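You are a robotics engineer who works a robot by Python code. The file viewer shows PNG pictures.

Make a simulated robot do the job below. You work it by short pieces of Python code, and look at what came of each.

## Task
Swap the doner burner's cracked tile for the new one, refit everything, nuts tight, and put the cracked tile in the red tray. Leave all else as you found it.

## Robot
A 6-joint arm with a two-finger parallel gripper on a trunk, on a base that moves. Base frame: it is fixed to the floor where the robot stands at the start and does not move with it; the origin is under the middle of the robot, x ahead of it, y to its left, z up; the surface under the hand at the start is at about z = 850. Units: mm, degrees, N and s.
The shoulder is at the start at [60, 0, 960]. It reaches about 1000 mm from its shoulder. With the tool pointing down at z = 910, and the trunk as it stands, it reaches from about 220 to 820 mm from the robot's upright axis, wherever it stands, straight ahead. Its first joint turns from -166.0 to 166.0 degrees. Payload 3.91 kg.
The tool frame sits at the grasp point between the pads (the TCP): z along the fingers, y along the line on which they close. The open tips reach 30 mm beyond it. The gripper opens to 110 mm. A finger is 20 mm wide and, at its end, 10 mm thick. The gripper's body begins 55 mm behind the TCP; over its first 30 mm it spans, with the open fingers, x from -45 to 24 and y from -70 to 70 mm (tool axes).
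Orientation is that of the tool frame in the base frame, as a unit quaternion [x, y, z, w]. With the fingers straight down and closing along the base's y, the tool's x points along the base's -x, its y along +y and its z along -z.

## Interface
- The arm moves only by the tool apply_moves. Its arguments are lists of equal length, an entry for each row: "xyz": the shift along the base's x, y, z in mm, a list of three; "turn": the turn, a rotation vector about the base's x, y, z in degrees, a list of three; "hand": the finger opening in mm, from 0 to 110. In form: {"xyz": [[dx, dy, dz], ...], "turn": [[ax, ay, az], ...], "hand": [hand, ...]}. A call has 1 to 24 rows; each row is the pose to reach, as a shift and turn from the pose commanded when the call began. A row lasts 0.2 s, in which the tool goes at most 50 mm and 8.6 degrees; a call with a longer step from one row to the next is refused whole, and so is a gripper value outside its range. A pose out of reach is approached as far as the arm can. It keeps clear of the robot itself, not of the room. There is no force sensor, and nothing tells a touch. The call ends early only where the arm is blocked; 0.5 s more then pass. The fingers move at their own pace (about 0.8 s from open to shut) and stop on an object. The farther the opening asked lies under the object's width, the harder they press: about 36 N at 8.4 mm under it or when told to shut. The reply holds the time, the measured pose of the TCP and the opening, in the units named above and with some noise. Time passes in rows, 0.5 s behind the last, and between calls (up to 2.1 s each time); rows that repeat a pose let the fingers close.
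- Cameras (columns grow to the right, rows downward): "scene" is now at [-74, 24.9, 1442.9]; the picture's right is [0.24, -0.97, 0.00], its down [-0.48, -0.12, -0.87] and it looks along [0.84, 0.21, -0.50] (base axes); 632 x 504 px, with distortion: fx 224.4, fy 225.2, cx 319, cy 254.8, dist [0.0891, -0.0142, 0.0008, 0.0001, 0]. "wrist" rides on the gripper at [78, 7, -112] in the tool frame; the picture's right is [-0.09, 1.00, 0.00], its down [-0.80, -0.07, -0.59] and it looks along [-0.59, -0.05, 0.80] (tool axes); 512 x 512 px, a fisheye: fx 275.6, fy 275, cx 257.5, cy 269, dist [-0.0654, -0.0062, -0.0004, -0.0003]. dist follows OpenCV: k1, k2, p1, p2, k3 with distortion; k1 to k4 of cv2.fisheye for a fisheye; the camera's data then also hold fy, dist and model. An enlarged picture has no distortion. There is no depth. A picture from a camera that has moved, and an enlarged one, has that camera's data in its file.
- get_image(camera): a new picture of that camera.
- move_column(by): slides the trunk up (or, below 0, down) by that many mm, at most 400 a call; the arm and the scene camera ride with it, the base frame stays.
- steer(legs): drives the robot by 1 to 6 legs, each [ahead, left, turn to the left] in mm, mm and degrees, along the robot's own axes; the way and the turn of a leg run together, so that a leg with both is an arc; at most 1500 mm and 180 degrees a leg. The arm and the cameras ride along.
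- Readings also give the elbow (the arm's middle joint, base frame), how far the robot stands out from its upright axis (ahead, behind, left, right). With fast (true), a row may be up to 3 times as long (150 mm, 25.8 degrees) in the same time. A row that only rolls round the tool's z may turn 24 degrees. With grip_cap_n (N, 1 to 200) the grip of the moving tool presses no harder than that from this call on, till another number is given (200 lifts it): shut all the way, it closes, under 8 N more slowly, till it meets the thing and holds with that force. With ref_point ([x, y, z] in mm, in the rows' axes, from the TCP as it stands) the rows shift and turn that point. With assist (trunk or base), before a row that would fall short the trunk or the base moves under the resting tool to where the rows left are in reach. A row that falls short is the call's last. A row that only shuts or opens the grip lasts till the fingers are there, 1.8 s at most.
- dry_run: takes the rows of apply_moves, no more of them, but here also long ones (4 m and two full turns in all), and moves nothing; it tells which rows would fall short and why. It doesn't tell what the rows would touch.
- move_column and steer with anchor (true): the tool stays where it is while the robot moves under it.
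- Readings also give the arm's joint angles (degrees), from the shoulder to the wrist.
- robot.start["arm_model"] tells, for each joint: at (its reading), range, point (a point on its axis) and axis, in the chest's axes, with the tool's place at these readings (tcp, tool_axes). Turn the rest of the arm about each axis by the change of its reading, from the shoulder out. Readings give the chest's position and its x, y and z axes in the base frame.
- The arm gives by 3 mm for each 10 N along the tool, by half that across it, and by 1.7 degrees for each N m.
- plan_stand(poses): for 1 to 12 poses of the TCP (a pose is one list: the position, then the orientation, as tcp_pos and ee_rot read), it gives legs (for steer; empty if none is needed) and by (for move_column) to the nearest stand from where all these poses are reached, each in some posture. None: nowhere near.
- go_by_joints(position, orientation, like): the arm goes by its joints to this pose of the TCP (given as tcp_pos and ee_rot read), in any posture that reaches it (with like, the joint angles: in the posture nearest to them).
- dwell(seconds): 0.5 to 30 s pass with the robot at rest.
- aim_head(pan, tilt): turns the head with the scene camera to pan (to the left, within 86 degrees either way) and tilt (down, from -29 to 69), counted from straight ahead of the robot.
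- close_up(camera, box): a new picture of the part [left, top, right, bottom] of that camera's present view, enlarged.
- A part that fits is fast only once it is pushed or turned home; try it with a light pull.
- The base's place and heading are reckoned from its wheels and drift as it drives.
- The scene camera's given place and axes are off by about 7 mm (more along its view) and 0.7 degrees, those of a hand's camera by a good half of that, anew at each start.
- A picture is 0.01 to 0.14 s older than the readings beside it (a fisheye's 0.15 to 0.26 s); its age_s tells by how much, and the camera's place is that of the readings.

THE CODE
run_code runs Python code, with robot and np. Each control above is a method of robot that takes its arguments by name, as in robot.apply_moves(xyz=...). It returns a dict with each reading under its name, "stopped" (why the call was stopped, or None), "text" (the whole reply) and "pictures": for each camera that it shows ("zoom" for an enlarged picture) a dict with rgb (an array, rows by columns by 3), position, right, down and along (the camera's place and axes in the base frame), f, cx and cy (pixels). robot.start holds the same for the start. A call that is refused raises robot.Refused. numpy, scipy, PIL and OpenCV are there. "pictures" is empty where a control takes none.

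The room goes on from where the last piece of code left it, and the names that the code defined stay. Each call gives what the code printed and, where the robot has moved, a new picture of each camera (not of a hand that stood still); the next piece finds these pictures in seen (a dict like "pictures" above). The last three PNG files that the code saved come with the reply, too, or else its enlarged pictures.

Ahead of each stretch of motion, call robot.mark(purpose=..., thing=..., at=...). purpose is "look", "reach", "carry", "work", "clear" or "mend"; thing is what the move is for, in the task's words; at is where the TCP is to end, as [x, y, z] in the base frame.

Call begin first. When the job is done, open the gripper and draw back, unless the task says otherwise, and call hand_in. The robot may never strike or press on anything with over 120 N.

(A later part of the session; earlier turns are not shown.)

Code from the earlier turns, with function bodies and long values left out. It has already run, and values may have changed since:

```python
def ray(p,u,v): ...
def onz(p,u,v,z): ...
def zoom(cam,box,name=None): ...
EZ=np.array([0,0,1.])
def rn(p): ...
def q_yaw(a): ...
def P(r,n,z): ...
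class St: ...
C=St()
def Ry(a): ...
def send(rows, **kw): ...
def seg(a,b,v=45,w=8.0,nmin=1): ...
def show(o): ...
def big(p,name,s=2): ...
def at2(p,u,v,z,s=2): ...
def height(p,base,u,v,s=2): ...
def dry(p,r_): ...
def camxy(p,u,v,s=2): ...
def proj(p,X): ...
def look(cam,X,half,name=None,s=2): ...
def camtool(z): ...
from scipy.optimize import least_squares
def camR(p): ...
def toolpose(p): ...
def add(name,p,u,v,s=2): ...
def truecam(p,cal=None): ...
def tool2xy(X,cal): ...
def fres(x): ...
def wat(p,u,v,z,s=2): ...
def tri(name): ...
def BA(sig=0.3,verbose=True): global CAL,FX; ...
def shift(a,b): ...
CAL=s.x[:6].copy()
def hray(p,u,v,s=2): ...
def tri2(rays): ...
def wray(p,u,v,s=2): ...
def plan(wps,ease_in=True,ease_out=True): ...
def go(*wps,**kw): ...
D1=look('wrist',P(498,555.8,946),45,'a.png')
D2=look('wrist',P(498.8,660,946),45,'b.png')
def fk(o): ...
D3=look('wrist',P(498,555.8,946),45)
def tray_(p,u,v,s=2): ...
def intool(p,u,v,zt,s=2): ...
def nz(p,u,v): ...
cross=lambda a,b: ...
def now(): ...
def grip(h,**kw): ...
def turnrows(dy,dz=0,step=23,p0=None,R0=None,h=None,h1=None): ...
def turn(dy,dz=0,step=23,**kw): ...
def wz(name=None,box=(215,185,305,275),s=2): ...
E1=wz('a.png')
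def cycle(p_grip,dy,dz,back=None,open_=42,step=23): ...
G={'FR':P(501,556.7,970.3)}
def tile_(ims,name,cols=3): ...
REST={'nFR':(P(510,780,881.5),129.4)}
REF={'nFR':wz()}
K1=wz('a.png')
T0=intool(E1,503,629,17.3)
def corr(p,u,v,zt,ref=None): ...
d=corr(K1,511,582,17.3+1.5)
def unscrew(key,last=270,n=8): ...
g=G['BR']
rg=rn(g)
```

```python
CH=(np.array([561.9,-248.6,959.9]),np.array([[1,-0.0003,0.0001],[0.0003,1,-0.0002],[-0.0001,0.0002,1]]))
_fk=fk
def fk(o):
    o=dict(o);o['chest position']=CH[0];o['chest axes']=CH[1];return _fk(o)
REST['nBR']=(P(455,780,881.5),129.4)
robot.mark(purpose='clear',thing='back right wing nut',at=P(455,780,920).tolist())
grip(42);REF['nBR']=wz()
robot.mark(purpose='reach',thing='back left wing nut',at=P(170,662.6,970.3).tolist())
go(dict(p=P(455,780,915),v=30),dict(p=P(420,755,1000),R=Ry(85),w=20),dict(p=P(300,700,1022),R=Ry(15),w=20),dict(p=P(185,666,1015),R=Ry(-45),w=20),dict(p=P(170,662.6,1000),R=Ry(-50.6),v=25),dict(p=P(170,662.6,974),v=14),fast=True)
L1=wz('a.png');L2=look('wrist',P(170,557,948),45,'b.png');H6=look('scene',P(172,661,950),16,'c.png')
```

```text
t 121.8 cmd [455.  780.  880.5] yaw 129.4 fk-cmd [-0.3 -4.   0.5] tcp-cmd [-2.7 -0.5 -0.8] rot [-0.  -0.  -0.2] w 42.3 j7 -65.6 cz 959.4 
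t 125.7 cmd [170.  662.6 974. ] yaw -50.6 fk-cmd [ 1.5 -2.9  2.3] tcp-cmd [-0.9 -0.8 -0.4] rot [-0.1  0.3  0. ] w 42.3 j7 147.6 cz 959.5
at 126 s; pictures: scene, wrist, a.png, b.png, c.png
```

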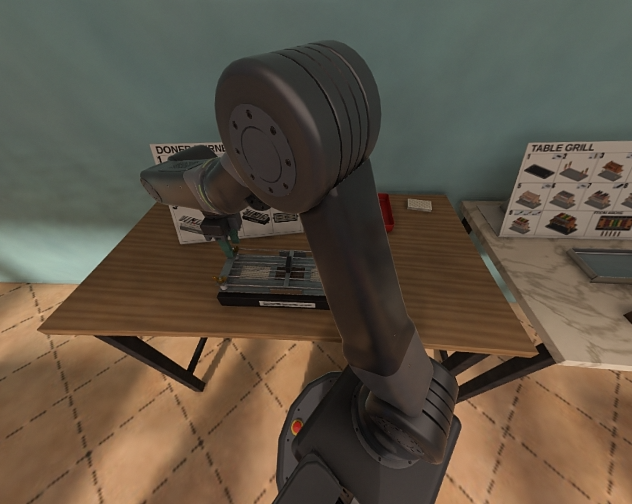

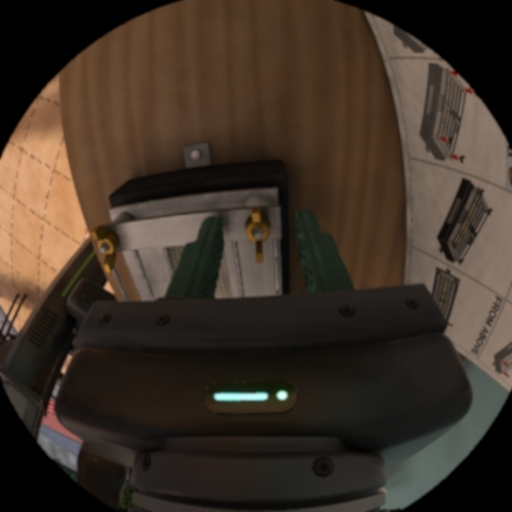

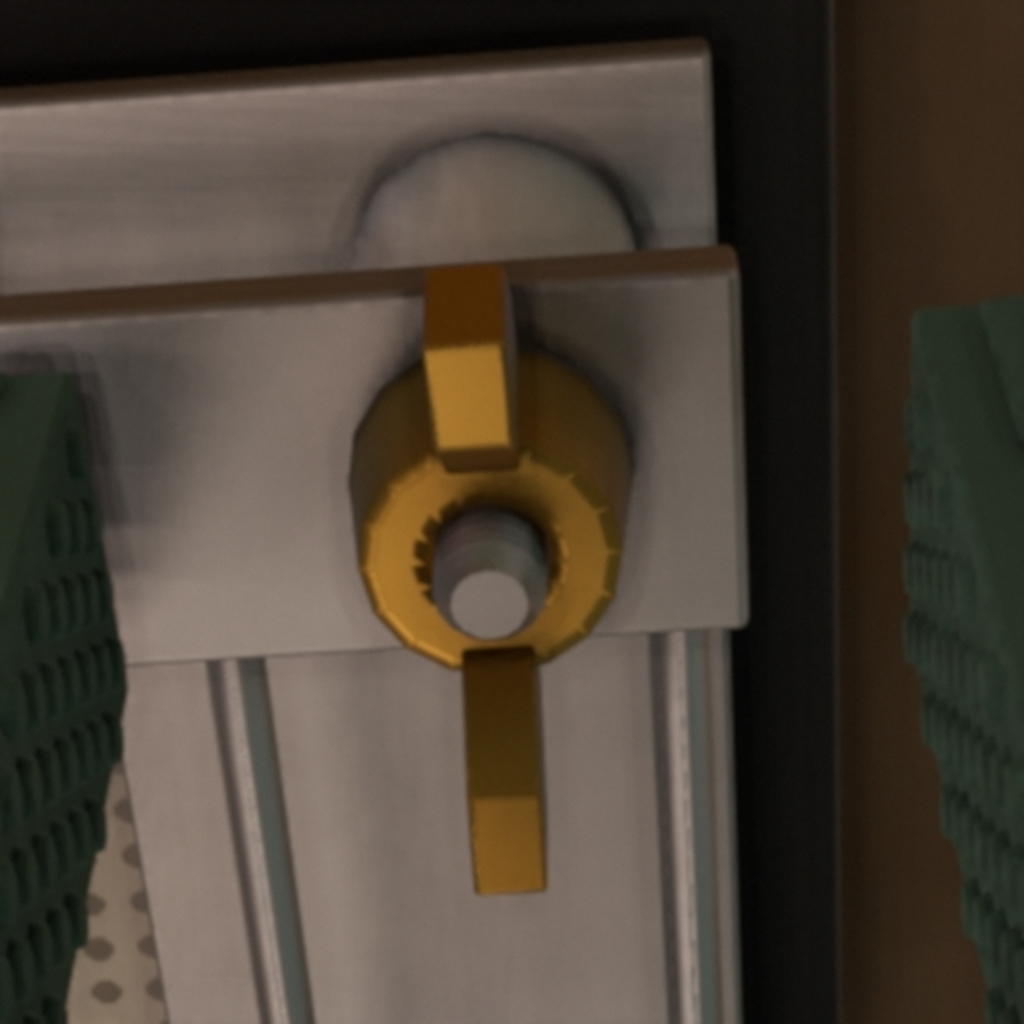

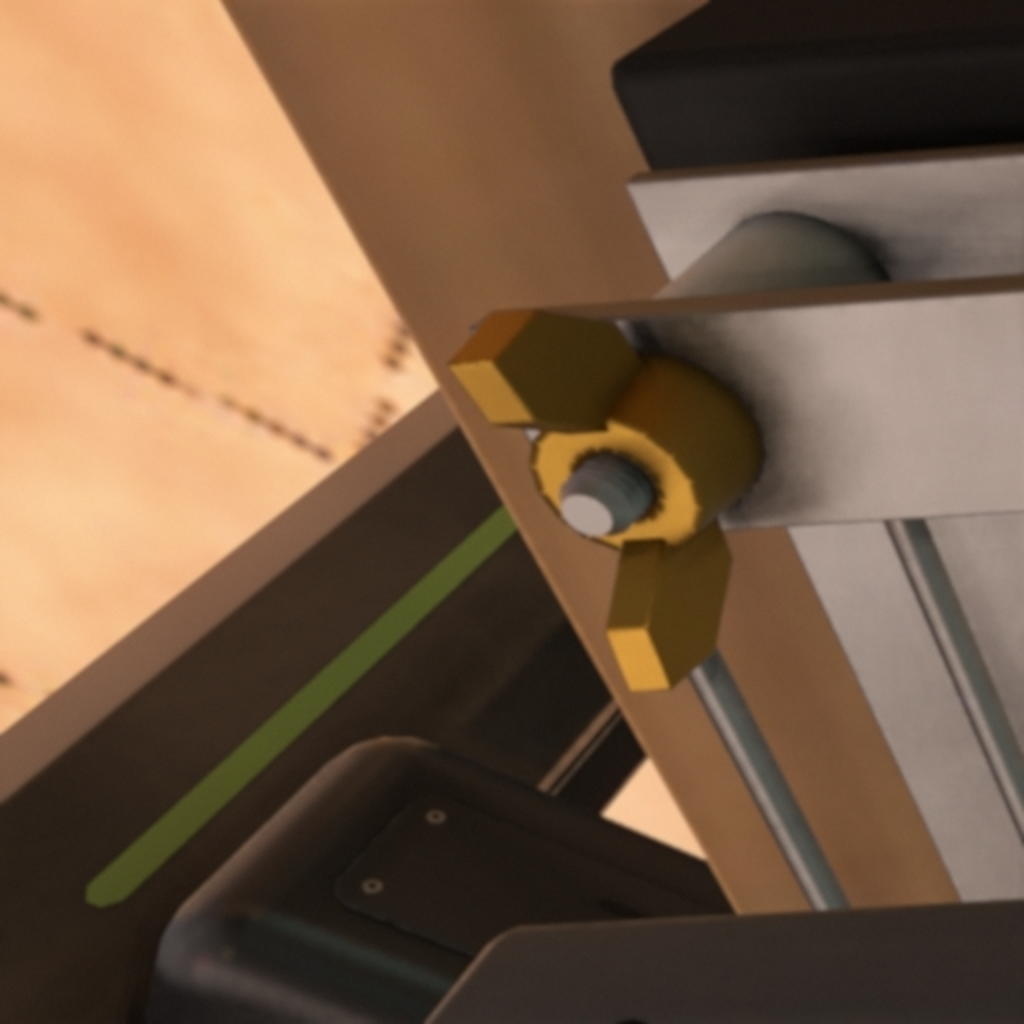

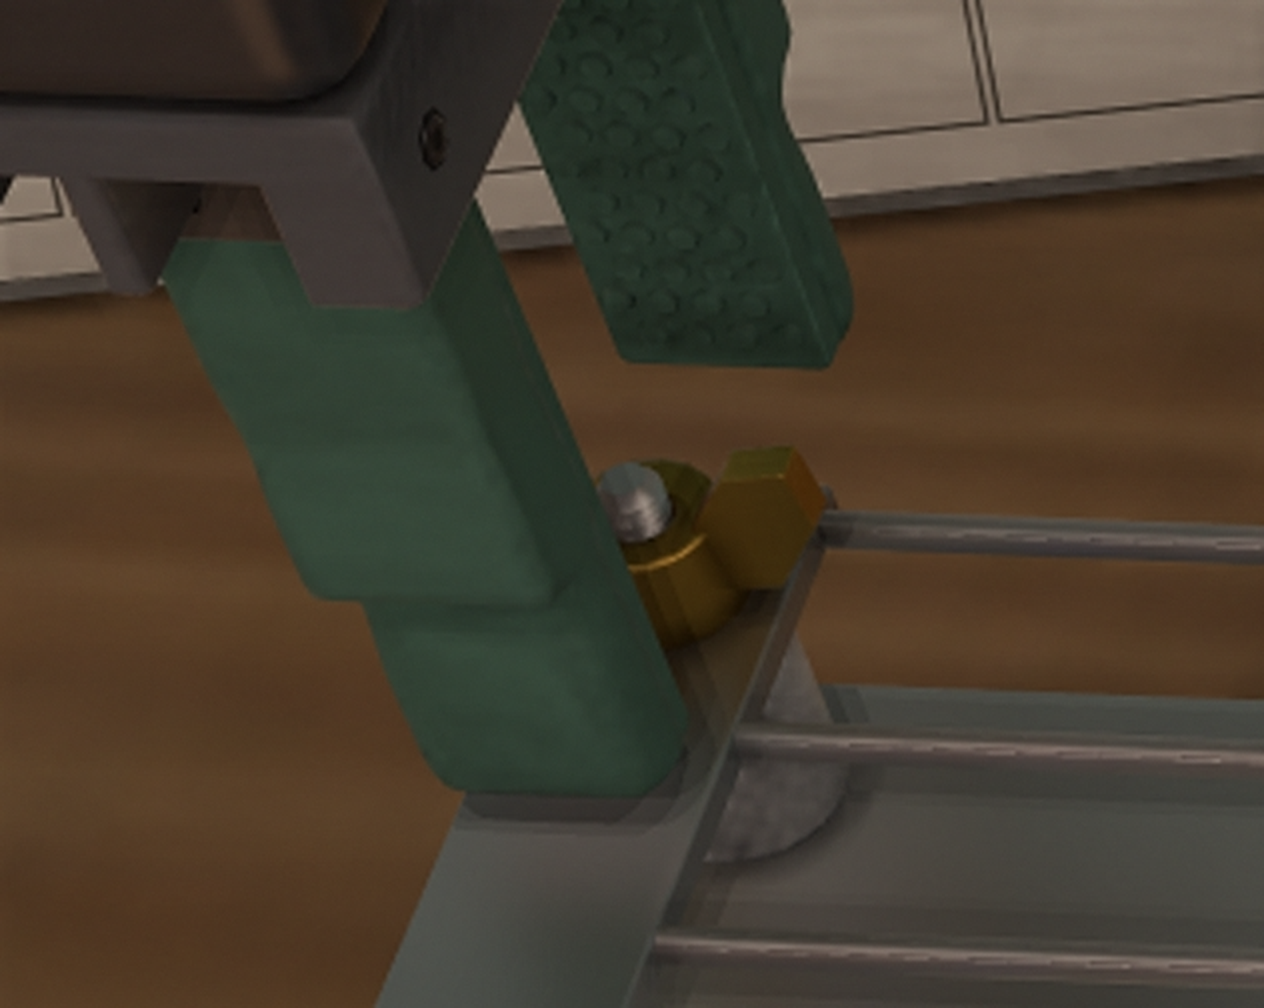

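```python
for zt in (18,20,22,24):
    a=intool(L1,489,604,zt);b=intool(L2,587,514,zt);print(zt,a.round(1),b.round(1),np.linalg.norm(a-b).round(2))
for zt in (17,19,21):
    a=intool(D1,525,576,zt);b=intool(D2,434,601,zt);print('D',zt,a.round(1),b.round(1),np.linalg.norm(a-b).round(2))
for nm,p,a,b in [('E1',E1,(478,282),(525,921)),('K1',K1,(486,243),(533,868)),('L1',L1,(466,266),(511,893)),('D3',D3,(495,213),(544,854))]:
    print(nm,[round(float(np.linalg.norm(intool(p,*a,zt+5)-intool(p,*b,zt))),2) for zt in (13,15,17,19)])
```

```text
18 [ 1.  -0.8 18. ] [   1.9 -101.3   18. ] 100.55
20 [-0.1 -0.9 20. ] [   0.8 -103.    20. ] 102.09
22 [-1.3 -1.  22. ] [  -0.4 -104.6   22. ] 103.63
24 [-2.4 -1.1 24. ] [  -1.5 -106.2   24. ] 105.18
D 17 [ 0.4 -0.2 17. ] [ -0.  102.8  17. ] 102.96
D 19 [-0.7 -0.3 19. ] [ -1.2 104.3  19. ] 104.55
D 21 [-1.9 -0.4 21. ] [ -2.4 105.8  21. ] 106.14
E1 [33.62, 34.18, 34.74, 35.3]
K1 [32.21, 32.75, 33.28, 33.82]
L1 [32.63, 33.18, 33.72, 34.26]
D3 [33.29, 33.84, 34.39, 34.94]
at 126 s; pictures: none, as the robot has not moved
```

```python
NF=[intool(E1,478,282,19.5),intool(E1,525,921,14.0),intool(E1,503,629,17.3)]
def fitshift(p,uvs,model=None):
    model=NF if model is None else model
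    f=lambda d:np.ravel([(tool2xy(X+d,CAL)-camxy(p,*uv))*p['f']*2 for X,uv in zip(model,uvs) if uv is not None])
    s_=least_squares(f,np.zeros(3));d=p['cmd'][1].apply(s_.x);print('tool shift',s_.x.round(2),'world',rn(d),'res',s_.fun.round(1));return d
fitshift(K1,[(486,243),(533,868),(511,582)]);fitshift(D3,[(495,213),(544,854),(521,560)]);fitshift(D1,[(499,229),(546,867),(525,576)]);d=fitshift(L1,[(466,266),(511,893),(489,604)])
def go(*wps,settle=0,ease_in=True,ease_out=True,**kw):
    rows=plan(wps,ease_in,ease_out);rows+=[rows[-1]]*settle
    o=send(rows,**kw);now();return o
tg=C.p+d;tg[2]=max(tg[2],969.8)+0.5
send([(tg,C.R,38)]*2);now()
L3=wz('a.png')
```

```text
tool shift [-0.33  0.4   5.28] world [ 0.3  0.4 -5.3] res [ 1.1 -0.1 -1.1  0.  -0.1  0.1]
tool shift [ 0.52 -0.2   1.25] world [-0.5 -0.2 -1.2] res [ 0.7 -0.4 -0.8 -0.4  0.   0.7]
tool shift [-0.25 -0.09  1.09] world [ 0.3 -0.1 -1.1] res [ 0.3  0.2  0.4  0.2 -0.7 -0.4]
tool shift [-0.74 -0.72  3.75] world [ 0.7 -0.7 -3.7] res [-1.4 -0.6  0.8 -0.9  0.7  1.5]
t 126.6 cmd [170.7 661.9 970.8] yaw -50.6 fk-cmd [ 1.6 -2.8  1.5] tcp-cmd [-2.4 -0.7  0.5] rot [-0.2  0.1  0. ] w 38.2 j7 147.7 cz 959.5
at 127 s; pictures: scene, wrist, a.png
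```

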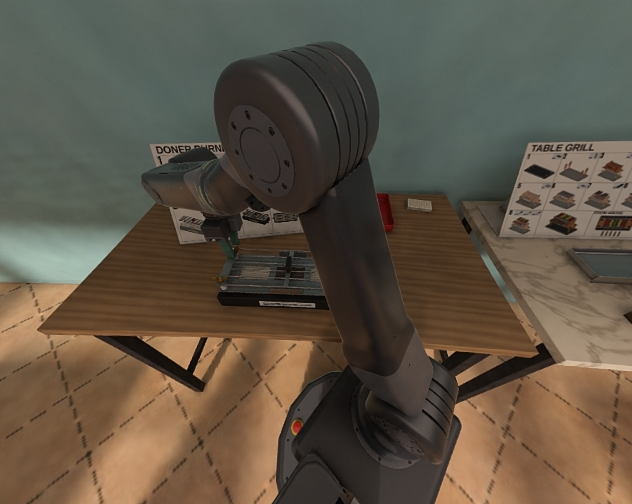

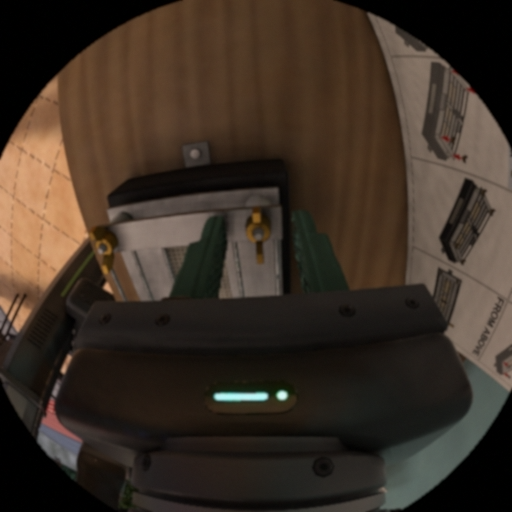

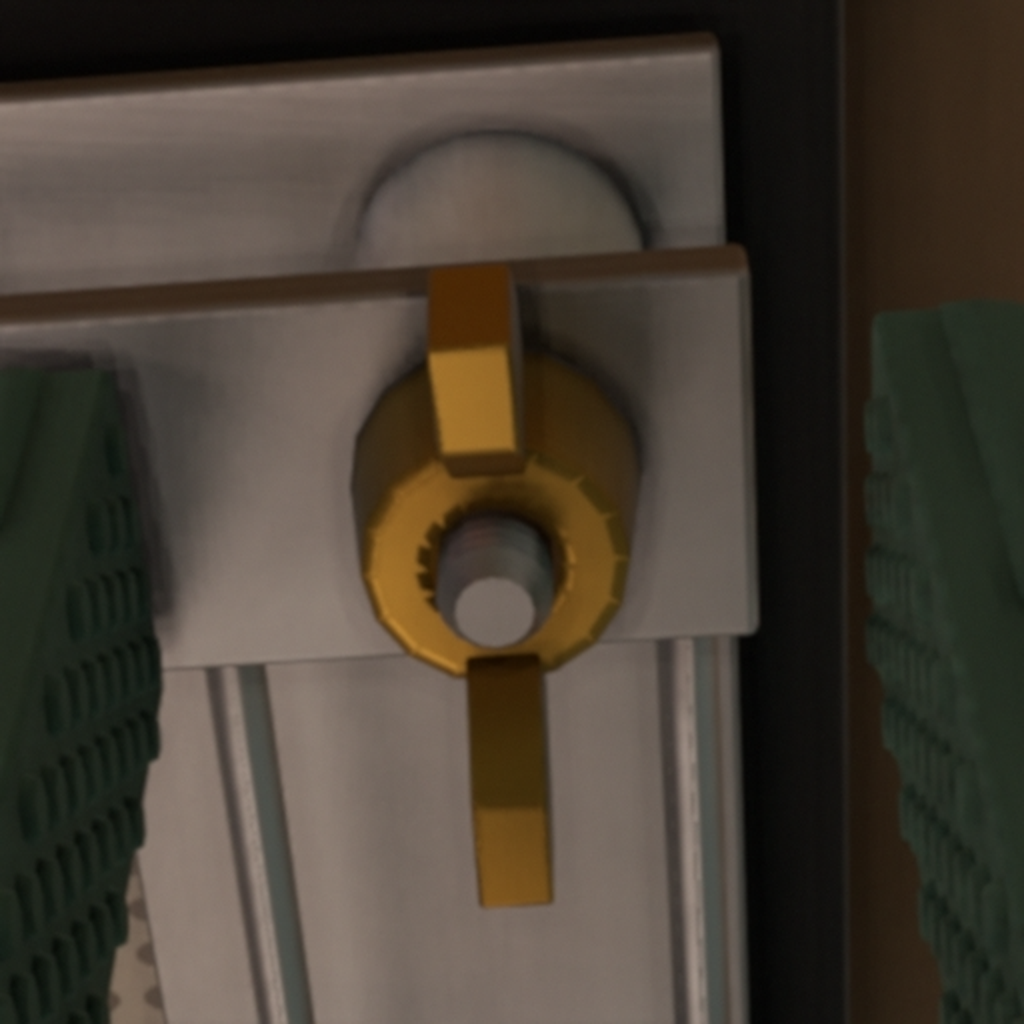

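```python
d=fitshift(L3,[(470,266),(516,906),(494,611)])
G['BR']=P(501.4,661.5,970.3)
G['BL']=C.p+d*[1,1,0];G['BL'][2]=970.6
robot.mark(purpose='work',thing='back left wing nut',at=G['BL'].tolist())
unscrew('BL')
L4=wz('a.png')
```

```text
tool shift [ 0.56 -0.39  0.7 ] world [-0.6 -0.4 -0.7] res [-1.1 -0.7  0.7 -1.   0.4  1.7]
t 130.2 cmd [170.2 661.5 971.1] yaw 129.4 fk-cmd [ 1.4 -2.8  1.5] tcp-cmd [-1.4 -0.4 -0.3] rot [ 0.  -0.3 -0.1] w 13.3 j7 -31.9 cz 959.5 
t 135.7 cmd [170.2 661.5 972.3] yaw 129.4 fk-cmd [ 1.4 -2.9  1.1] tcp-cmd [-1.3 -0.2 -1.2] rot [-0.3 -0.  -0.3] w 13.3 j7 -31.8 cz 959.5 
t 141.4 cmd [170.2 661.5 972.8] yaw 129.4 fk-cmd [ 2.1 -2.9  1.1] tcp-cmd [-1.6  0.  -0.2] rot [-0.2 -0.1 -0.2] w 13.3 j7 -31.9 cz 959.5 
t 146.9 cmd [170.2 661.5 973.3] yaw 129.4 fk-cmd [ 1.  -3.2  1.3] tcp-cmd [-1.9 -0.2 -0.4] rot [ 0.  -0.3 -0.2] w 13.2 j7 -31.6 cz 959.5 
t 152.7 cmd [170.2 661.5 973.8] yaw 129.4 fk-cmd [ 0.7 -3.8  0.9] tcp-cmd [-1.2 -1.4 -0.5] rot [ 0.2 -0.1  0. ] w 13.2 j7 -31.9 cz 959.5 
t 158.5 cmd [170.2 661.5 974.3] yaw 129.4 fk-cmd [ 1.5 -2.9  0.8] tcp-cmd [-1.8 -1.3 -0.1] rot [-0.1 -0.3  0. ] w 13.2 j7 -31.9 cz 959.5 
t 164.1 cmd [170.2 661.5 974.8] yaw 129.4 fk-cmd [ 0.5 -3.   1.2] tcp-cmd [-2.2 -1.3 -0.1] rot [-0.  -0.  -0.1] w 13.2 j7 -32.0 cz 959.5 
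t 170.9 cmd [170.2 661.5 978.3] yaw -140.6 fk-cmd [ 0.9 -2.9  2. ] tcp-cmd [-1.5 -1.2 -2.1] rot [-0.   0.1 -0.1] w 13.1 j7 -122.0 cz 959.5
at 171 s; pictures: scene, wrist, a.png
```

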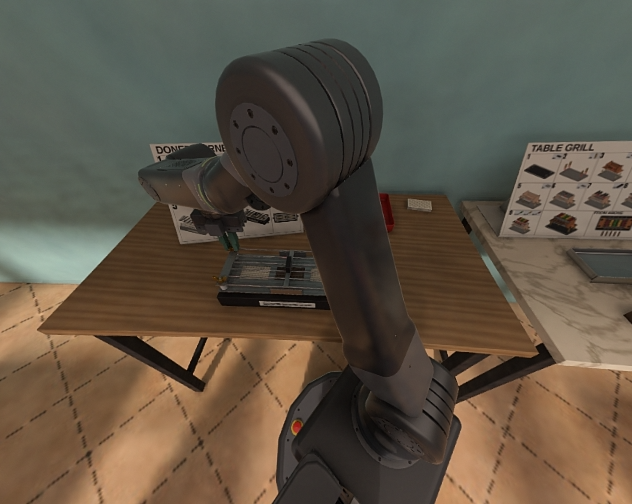

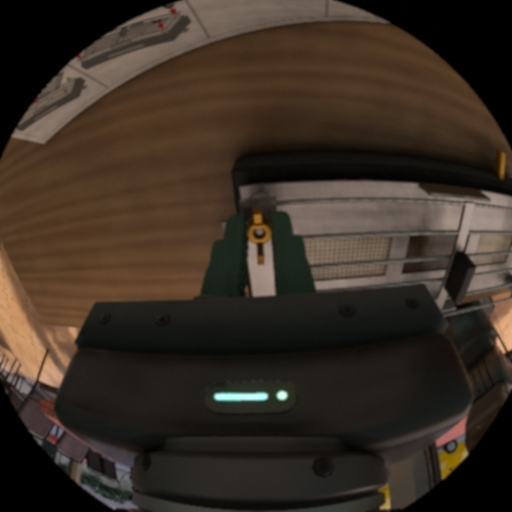

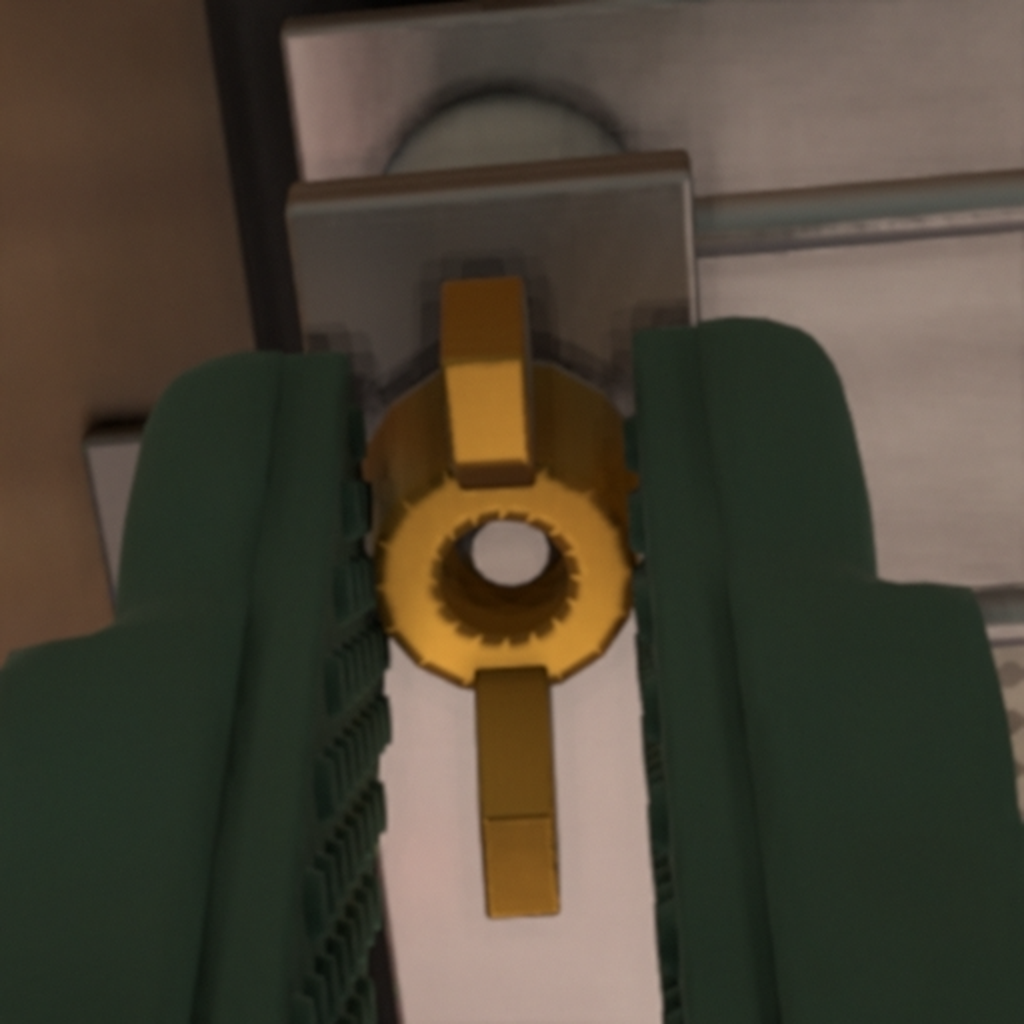

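```python
robot.mark(purpose='carry',thing='back left wing nut',at=P(60,650,881).tolist())
g=G['BL'];rg=rn(g)
go(dict(p=g+EZ*22,v=7),dict(p=P(rg[0]-20,rg[1],1004),R=Ry(200),v=25,w=18),dict(p=P(75,652,985),R=Ry(150),w=18),dict(p=P(60,650,935),R=Ry(129.4),w=18),dict(p=P(60,650,896),v=25),dict(p=P(60,650,881),v=6),fast=True,settle=1)
L5=wz('a.png')
```

```text
t 174.0 cmd [ 60. 650. 881.] yaw 129.4 fk-cmd [ 1.  -2.1  2.7] tcp-cmd [-1.  -0.8  1.6] rot [-0.1  0.  -0.1] w 13.1 j7 -25.7 cz 959.5
at 174 s; pictures: scene, wrist, a.png
```

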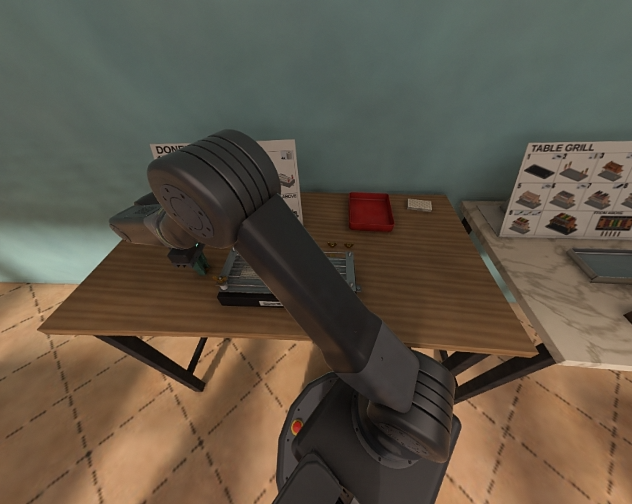

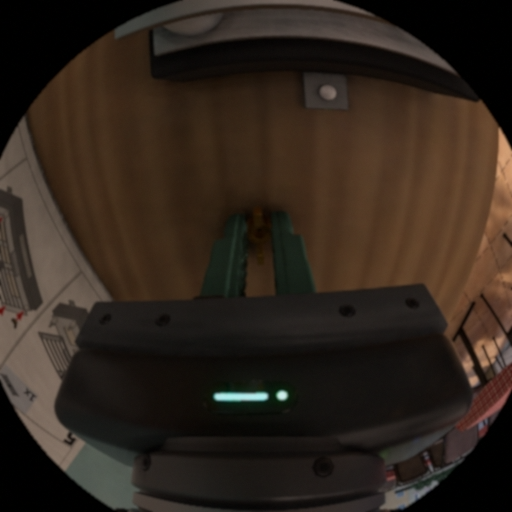

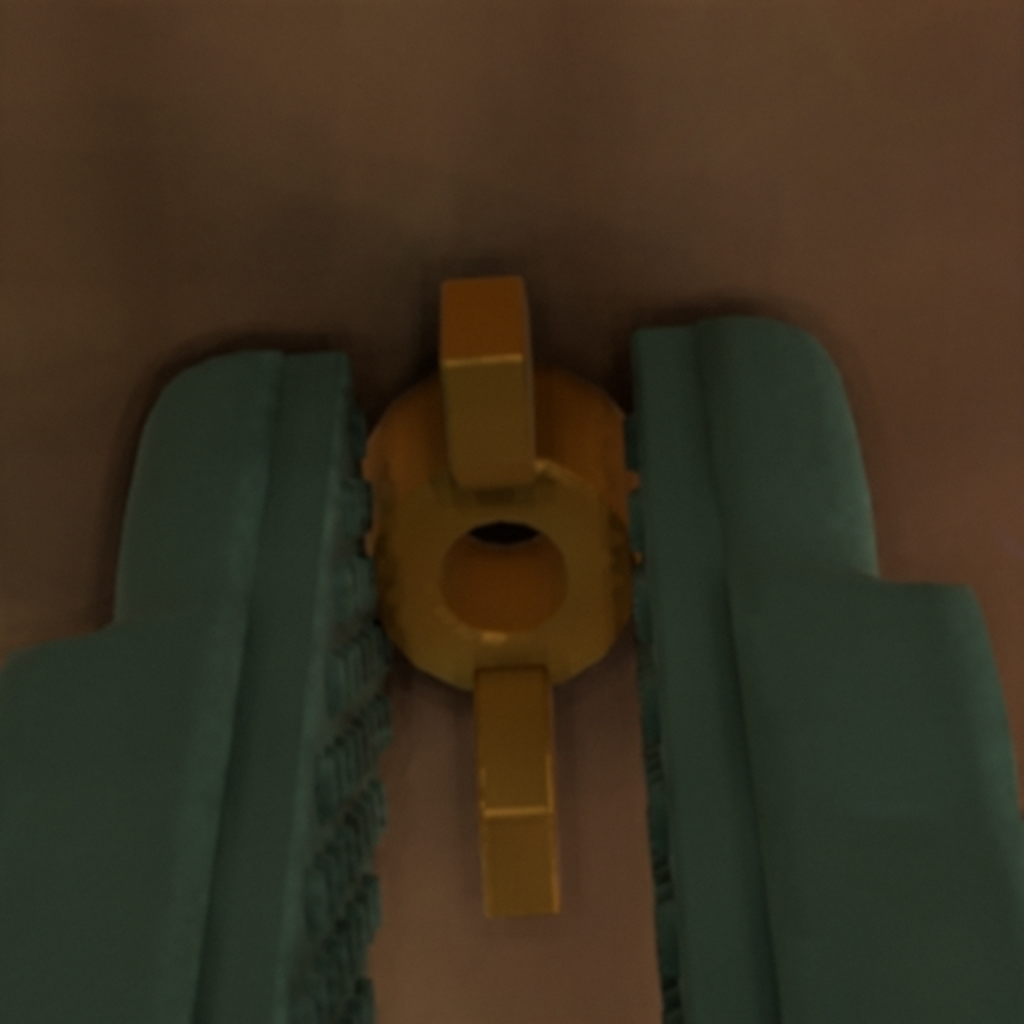

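```python
REST['nBL']=(P(60,650,881.5),129.4)
robot.mark(purpose='clear',thing='back left wing nut',at=P(60,650,920).tolist())
grip(42);REF['nBL']=wz()
robot.mark(purpose='reach',thing='front left wing nut',at=P(169.8,557.1,970.6).tolist())
go(dict(p=P(60,650,920),v=30),dict(p=P(85,625,995),R=Ry(65),w=20),dict(p=P(135,582,1012),R=Ry(0),w=20),dict(p=P(169.8,557.1,1002),R=Ry(-50.6),w=20),dict(p=P(169.8,557.1,971),v=14),fast=True,settle=1)
M1=wz('a.png')
```

```text
t 174.8 cmd [ 60. 650. 881.] yaw 129.4 fk-cmd [ 1.6 -2.4  1.6] tcp-cmd [-0.5 -0.3  0.1] rot [-0.1  0.  -0.1] w 42.2 j7 -25.7 cz 959.4 
t 178.3 cmd [169.8 557.1 971. ] yaw -50.6 fk-cmd [ 0.8 -2.2  1.4] tcp-cmd [-1.1  0.6 -0.3] rot [-0.  -0.1  0.2] w 42.2 j7 158.5 cz 959.5
at 178 s; pictures: scene, wrist, a.png
```

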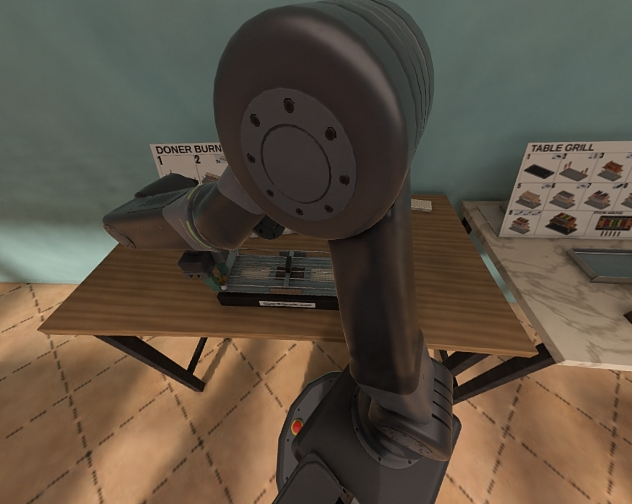

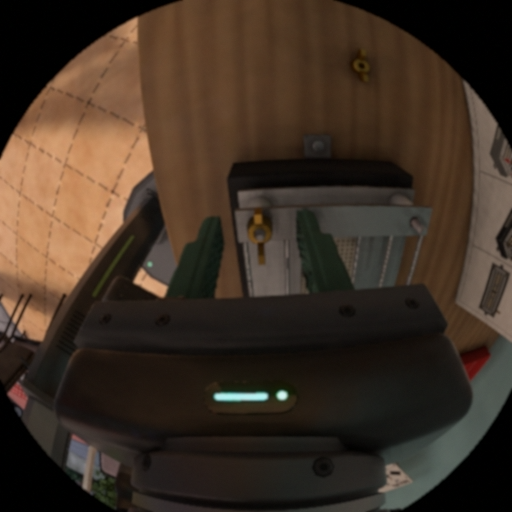

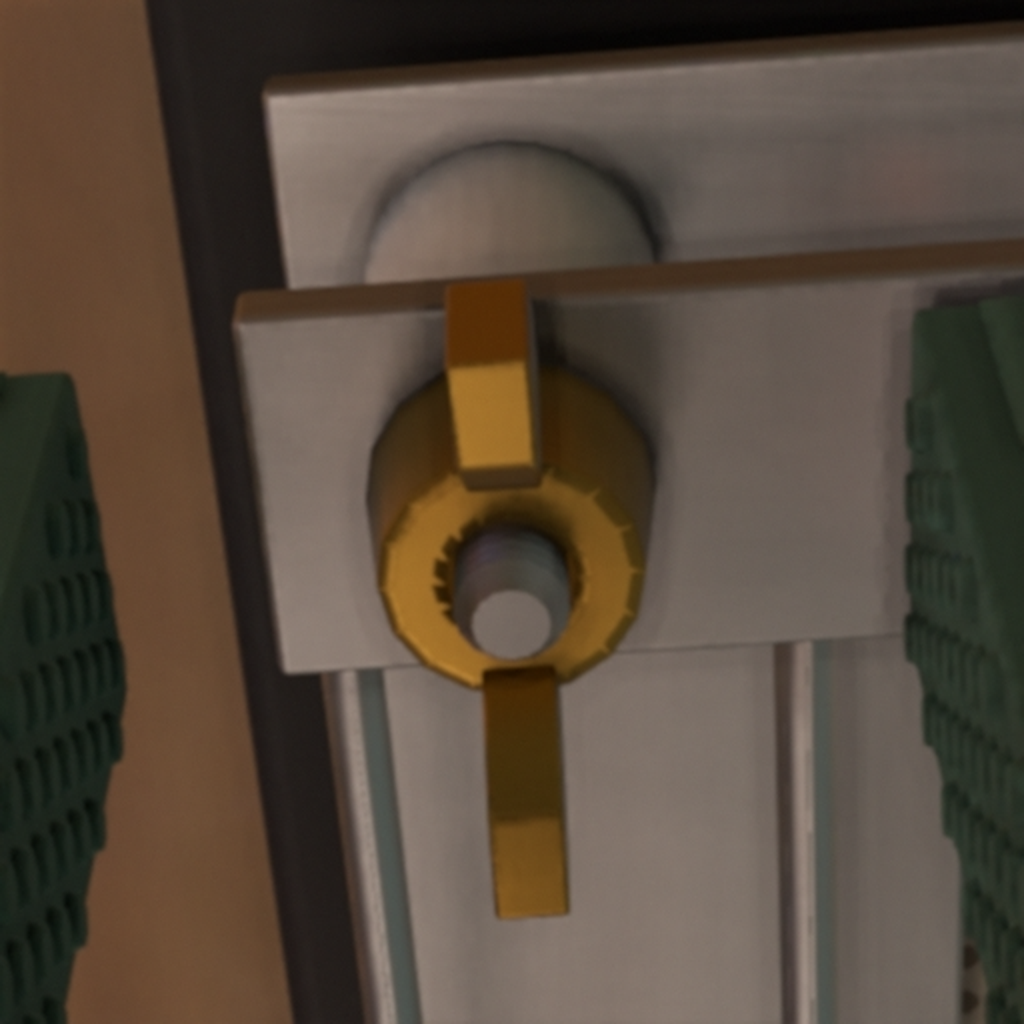

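```python
d=fitshift(M1,[(486,281),(532,916),(511,625)])
G['FL']=C.p+d*[1,1,0];G['FL'][2]=970.5
robot.mark(purpose='work',thing='front left wing nut',at=G['FL'].tolist())
unscrew('FL')
M2=wz('a.png')
```

```text
tool shift [-0.41  0.36  1.  ] world [ 0.4  0.4 -1. ] res [ 0.3 -0.2  0.1 -0.3 -0.4  0.5]
t 182.3 cmd [170.2 557.5 971. ] yaw 129.4 fk-cmd [ 0.  -2.4  1.5] tcp-cmd [-0.6  0.7 -0.2] rot [-0.5 -0.2  0.2] w 13.2 j7 -21.5 cz 959.6 
t 187.9 cmd [170.2 557.5 972.2] yaw 129.4 fk-cmd [ 1.  -2.7  0.6] tcp-cmd [-0.6 -0.9 -0.3] rot [-0.  -0.1 -0.2] w 13.2 j7 -21.2 cz 959.6 
t 193.7 cmd [170.2 557.5 972.7] yaw 129.4 fk-cmd [ 1.4 -2.5  0.5] tcp-cmd [-0.6 -0.9 -0.7] rot [ 0.1 -0.2 -0.1] w 13.2 j7 -21.2 cz 959.6 
t 199.5 cmd [170.2 557.5 973.2] yaw 129.4 fk-cmd [ 0.6 -3.   0.6] tcp-cmd [-1.5 -0.2 -0.9] rot [-0.2 -0.1 -0.1] w 13.2 j7 -21.4 cz 959.6 
t 205.0 cmd [170.2 557.5 973.7] yaw 129.4 fk-cmd [ 0.4 -3.   1.4] tcp-cmd [-1.4 -1.4  0. ] rot [ 0.1 -0.2 -0.1] w 13.0 j7 -21.1 cz 959.6 
t 210.6 cmd [170.2 557.5 974.2] yaw 129.4 fk-cmd [ 1.1 -3.   1. ] tcp-cmd [-1.2 -1.5 -0.2] rot [ 0.1 -0.3  0. ] w 13.0 j7 -21.2 cz 959.6 
t 216.2 cmd [170.2 557.5 974.7] yaw 129.4 fk-cmd [ 0.5 -2.5  1.1] tcp-cmd [-1.9 -0.8  1.1] rot [-0.2 -0.2 -0.1] w 12.9 j7 -21.4 cz 959.6 
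t 223.1 cmd [170.2 557.5 978.2] yaw -140.6 fk-cmd [ 0.5 -2.1  0.7] tcp-cmd [-0.9 -0.3  0. ] rot [ 0.2 -0.2 -0.1] w 13.4 j7 -111.3 cz 959.6
at 223 s; pictures: scene, wrist, a.png
```

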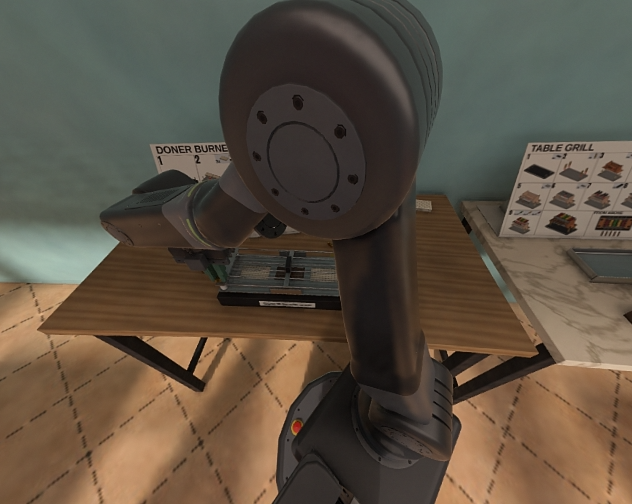

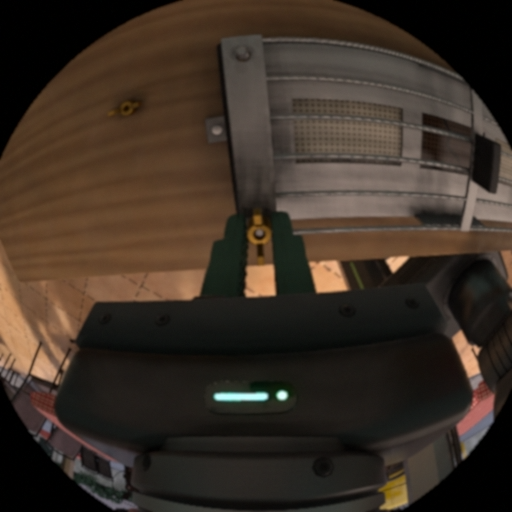

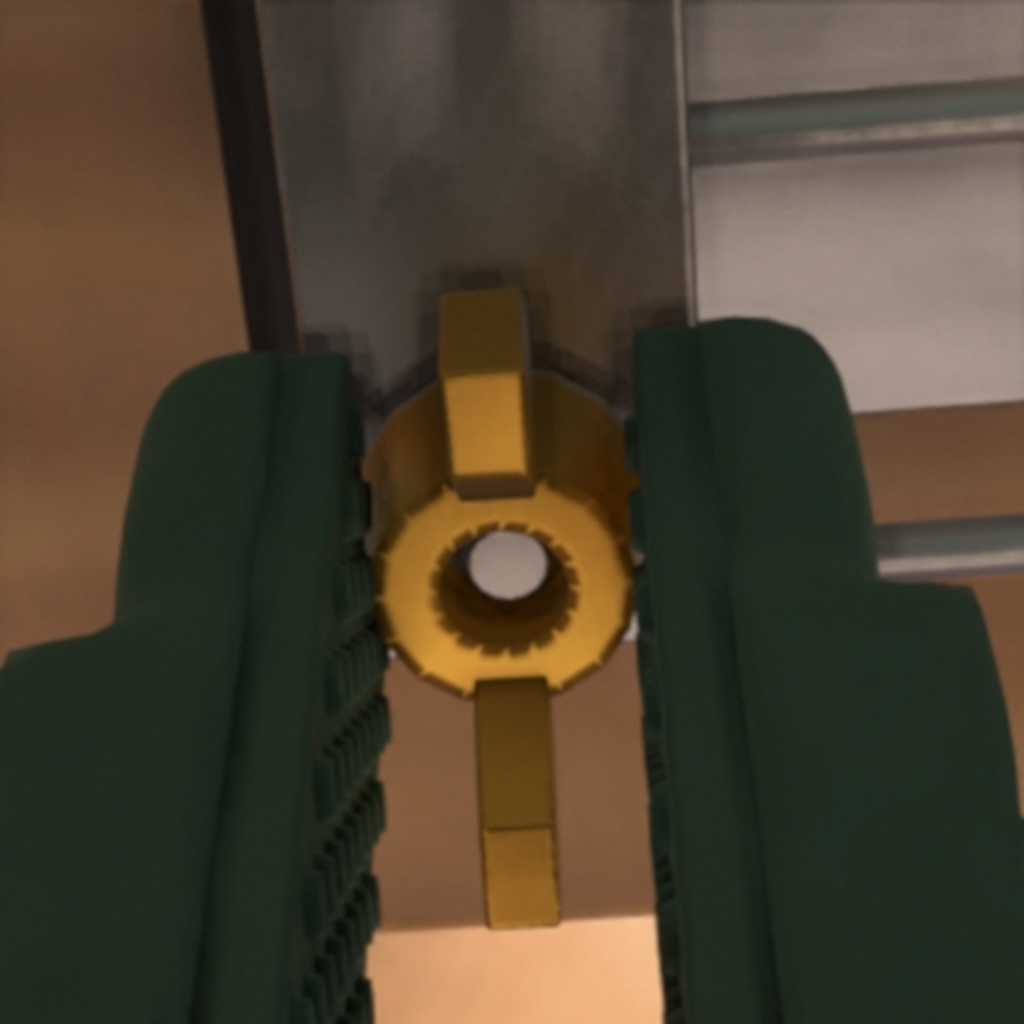

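```python
robot.mark(purpose='carry',thing='front left wing nut',at=P(60,560,881).tolist())
g=G['FL'];rg=rn(g)
go(dict(p=g+EZ*22,v=7),dict(p=P(rg[0]-20,rg[1],1004),R=Ry(200),v=25,w=18),dict(p=P(75,560,985),R=Ry(150),w=18),dict(p=P(60,560,935),R=Ry(129.4),w=18),dict(p=P(60,560,896),v=25),dict(p=P(60,560,880.7),v=6),fast=True,settle=1)
M3=wz('a.png')
```

```text
t 226.2 cmd [ 60.  560.  880.7] yaw 129.4 fk-cmd [ 0.8 -2.8  2.5] tcp-cmd [-1.5 -1.1  0.3] rot [ 0.1 -0.   0.2] w 13.4 j7 -17.6 cz 960.5
at 226 s; pictures: scene, wrist, a.png
```

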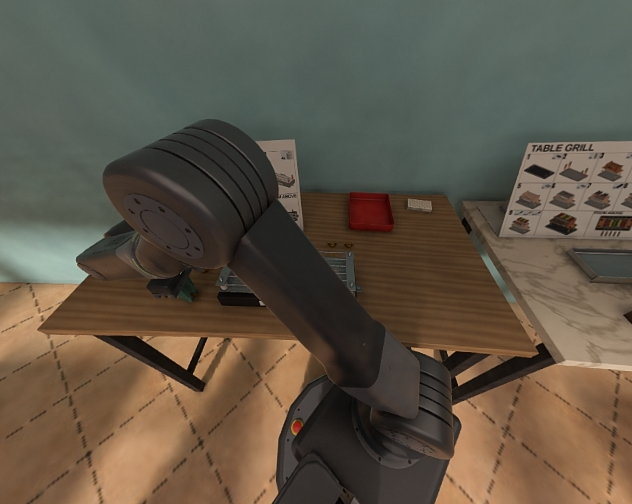

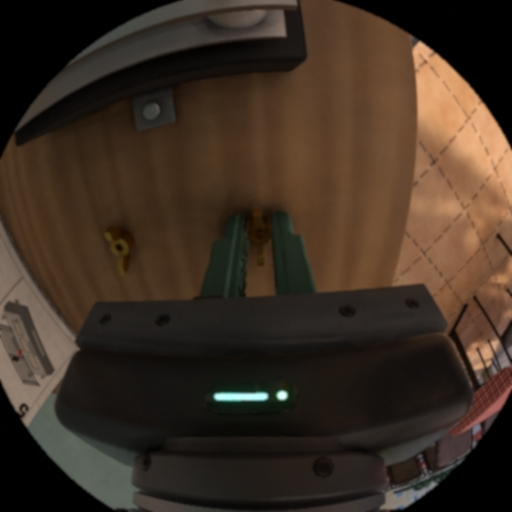

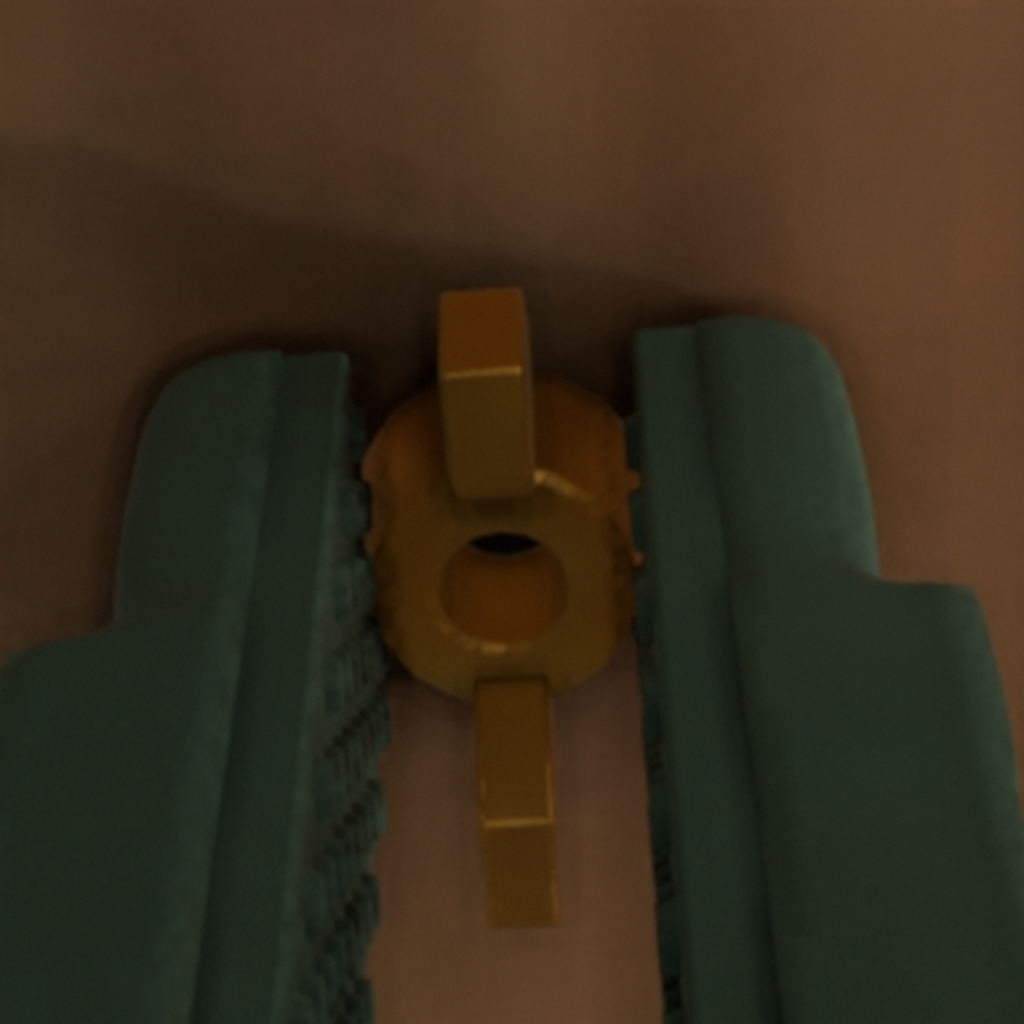

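```python
REST['nFL']=(P(60,560,881.2),129.4)
robot.mark(purpose='clear',thing='front left wing nut',at=P(60,560,920).tolist())
grip(42);REF['nFL']=wz()
YB=39.3
robot.mark(purpose='reach',thing='guard',at=P(335.7,609.3,972.5).tolist())
go(dict(p=P(60,560,920),v=30),dict(p=P(100,570,1005),R=Ry(105),w=15),dict(p=P(240,595,1022),R=Ry(60),w=15),dict(p=P(325,608,1018),R=Ry(YB),w=15),dict(p=P(335.7,609.3,1003),v=25),dict(p=P(335.7,609.3,973),v=14),fast=True,settle=1)
N1=wz('a.png',box=(200,170,320,290))
N2=look('wrist',P(170,557,945),40,'b.png');N3=look('wrist',P(501,557,945),40,'c.png')
```

```text
t 227.1 cmd [ 60.  560.  880.7] yaw 129.4 fk-cmd [ 1.6 -3.1  1. ] tcp-cmd [-1.5 -1.  -0.8] rot [-0.  -0.1  0.2] w 42.0 j7 -17.6 cz 960.4 
t 230.2 cmd [335.7 609.3 973. ] yaw 39.3 fk-cmd [ 0.2 -2.5  0.9] tcp-cmd [-1.9 -0.5  0. ] rot [-0.4  0.1 -0.1] w 42.0 j7 51.2 cz 959.6
at 230 s; pictures: scene, wrist, a.png, b.png, c.png
```

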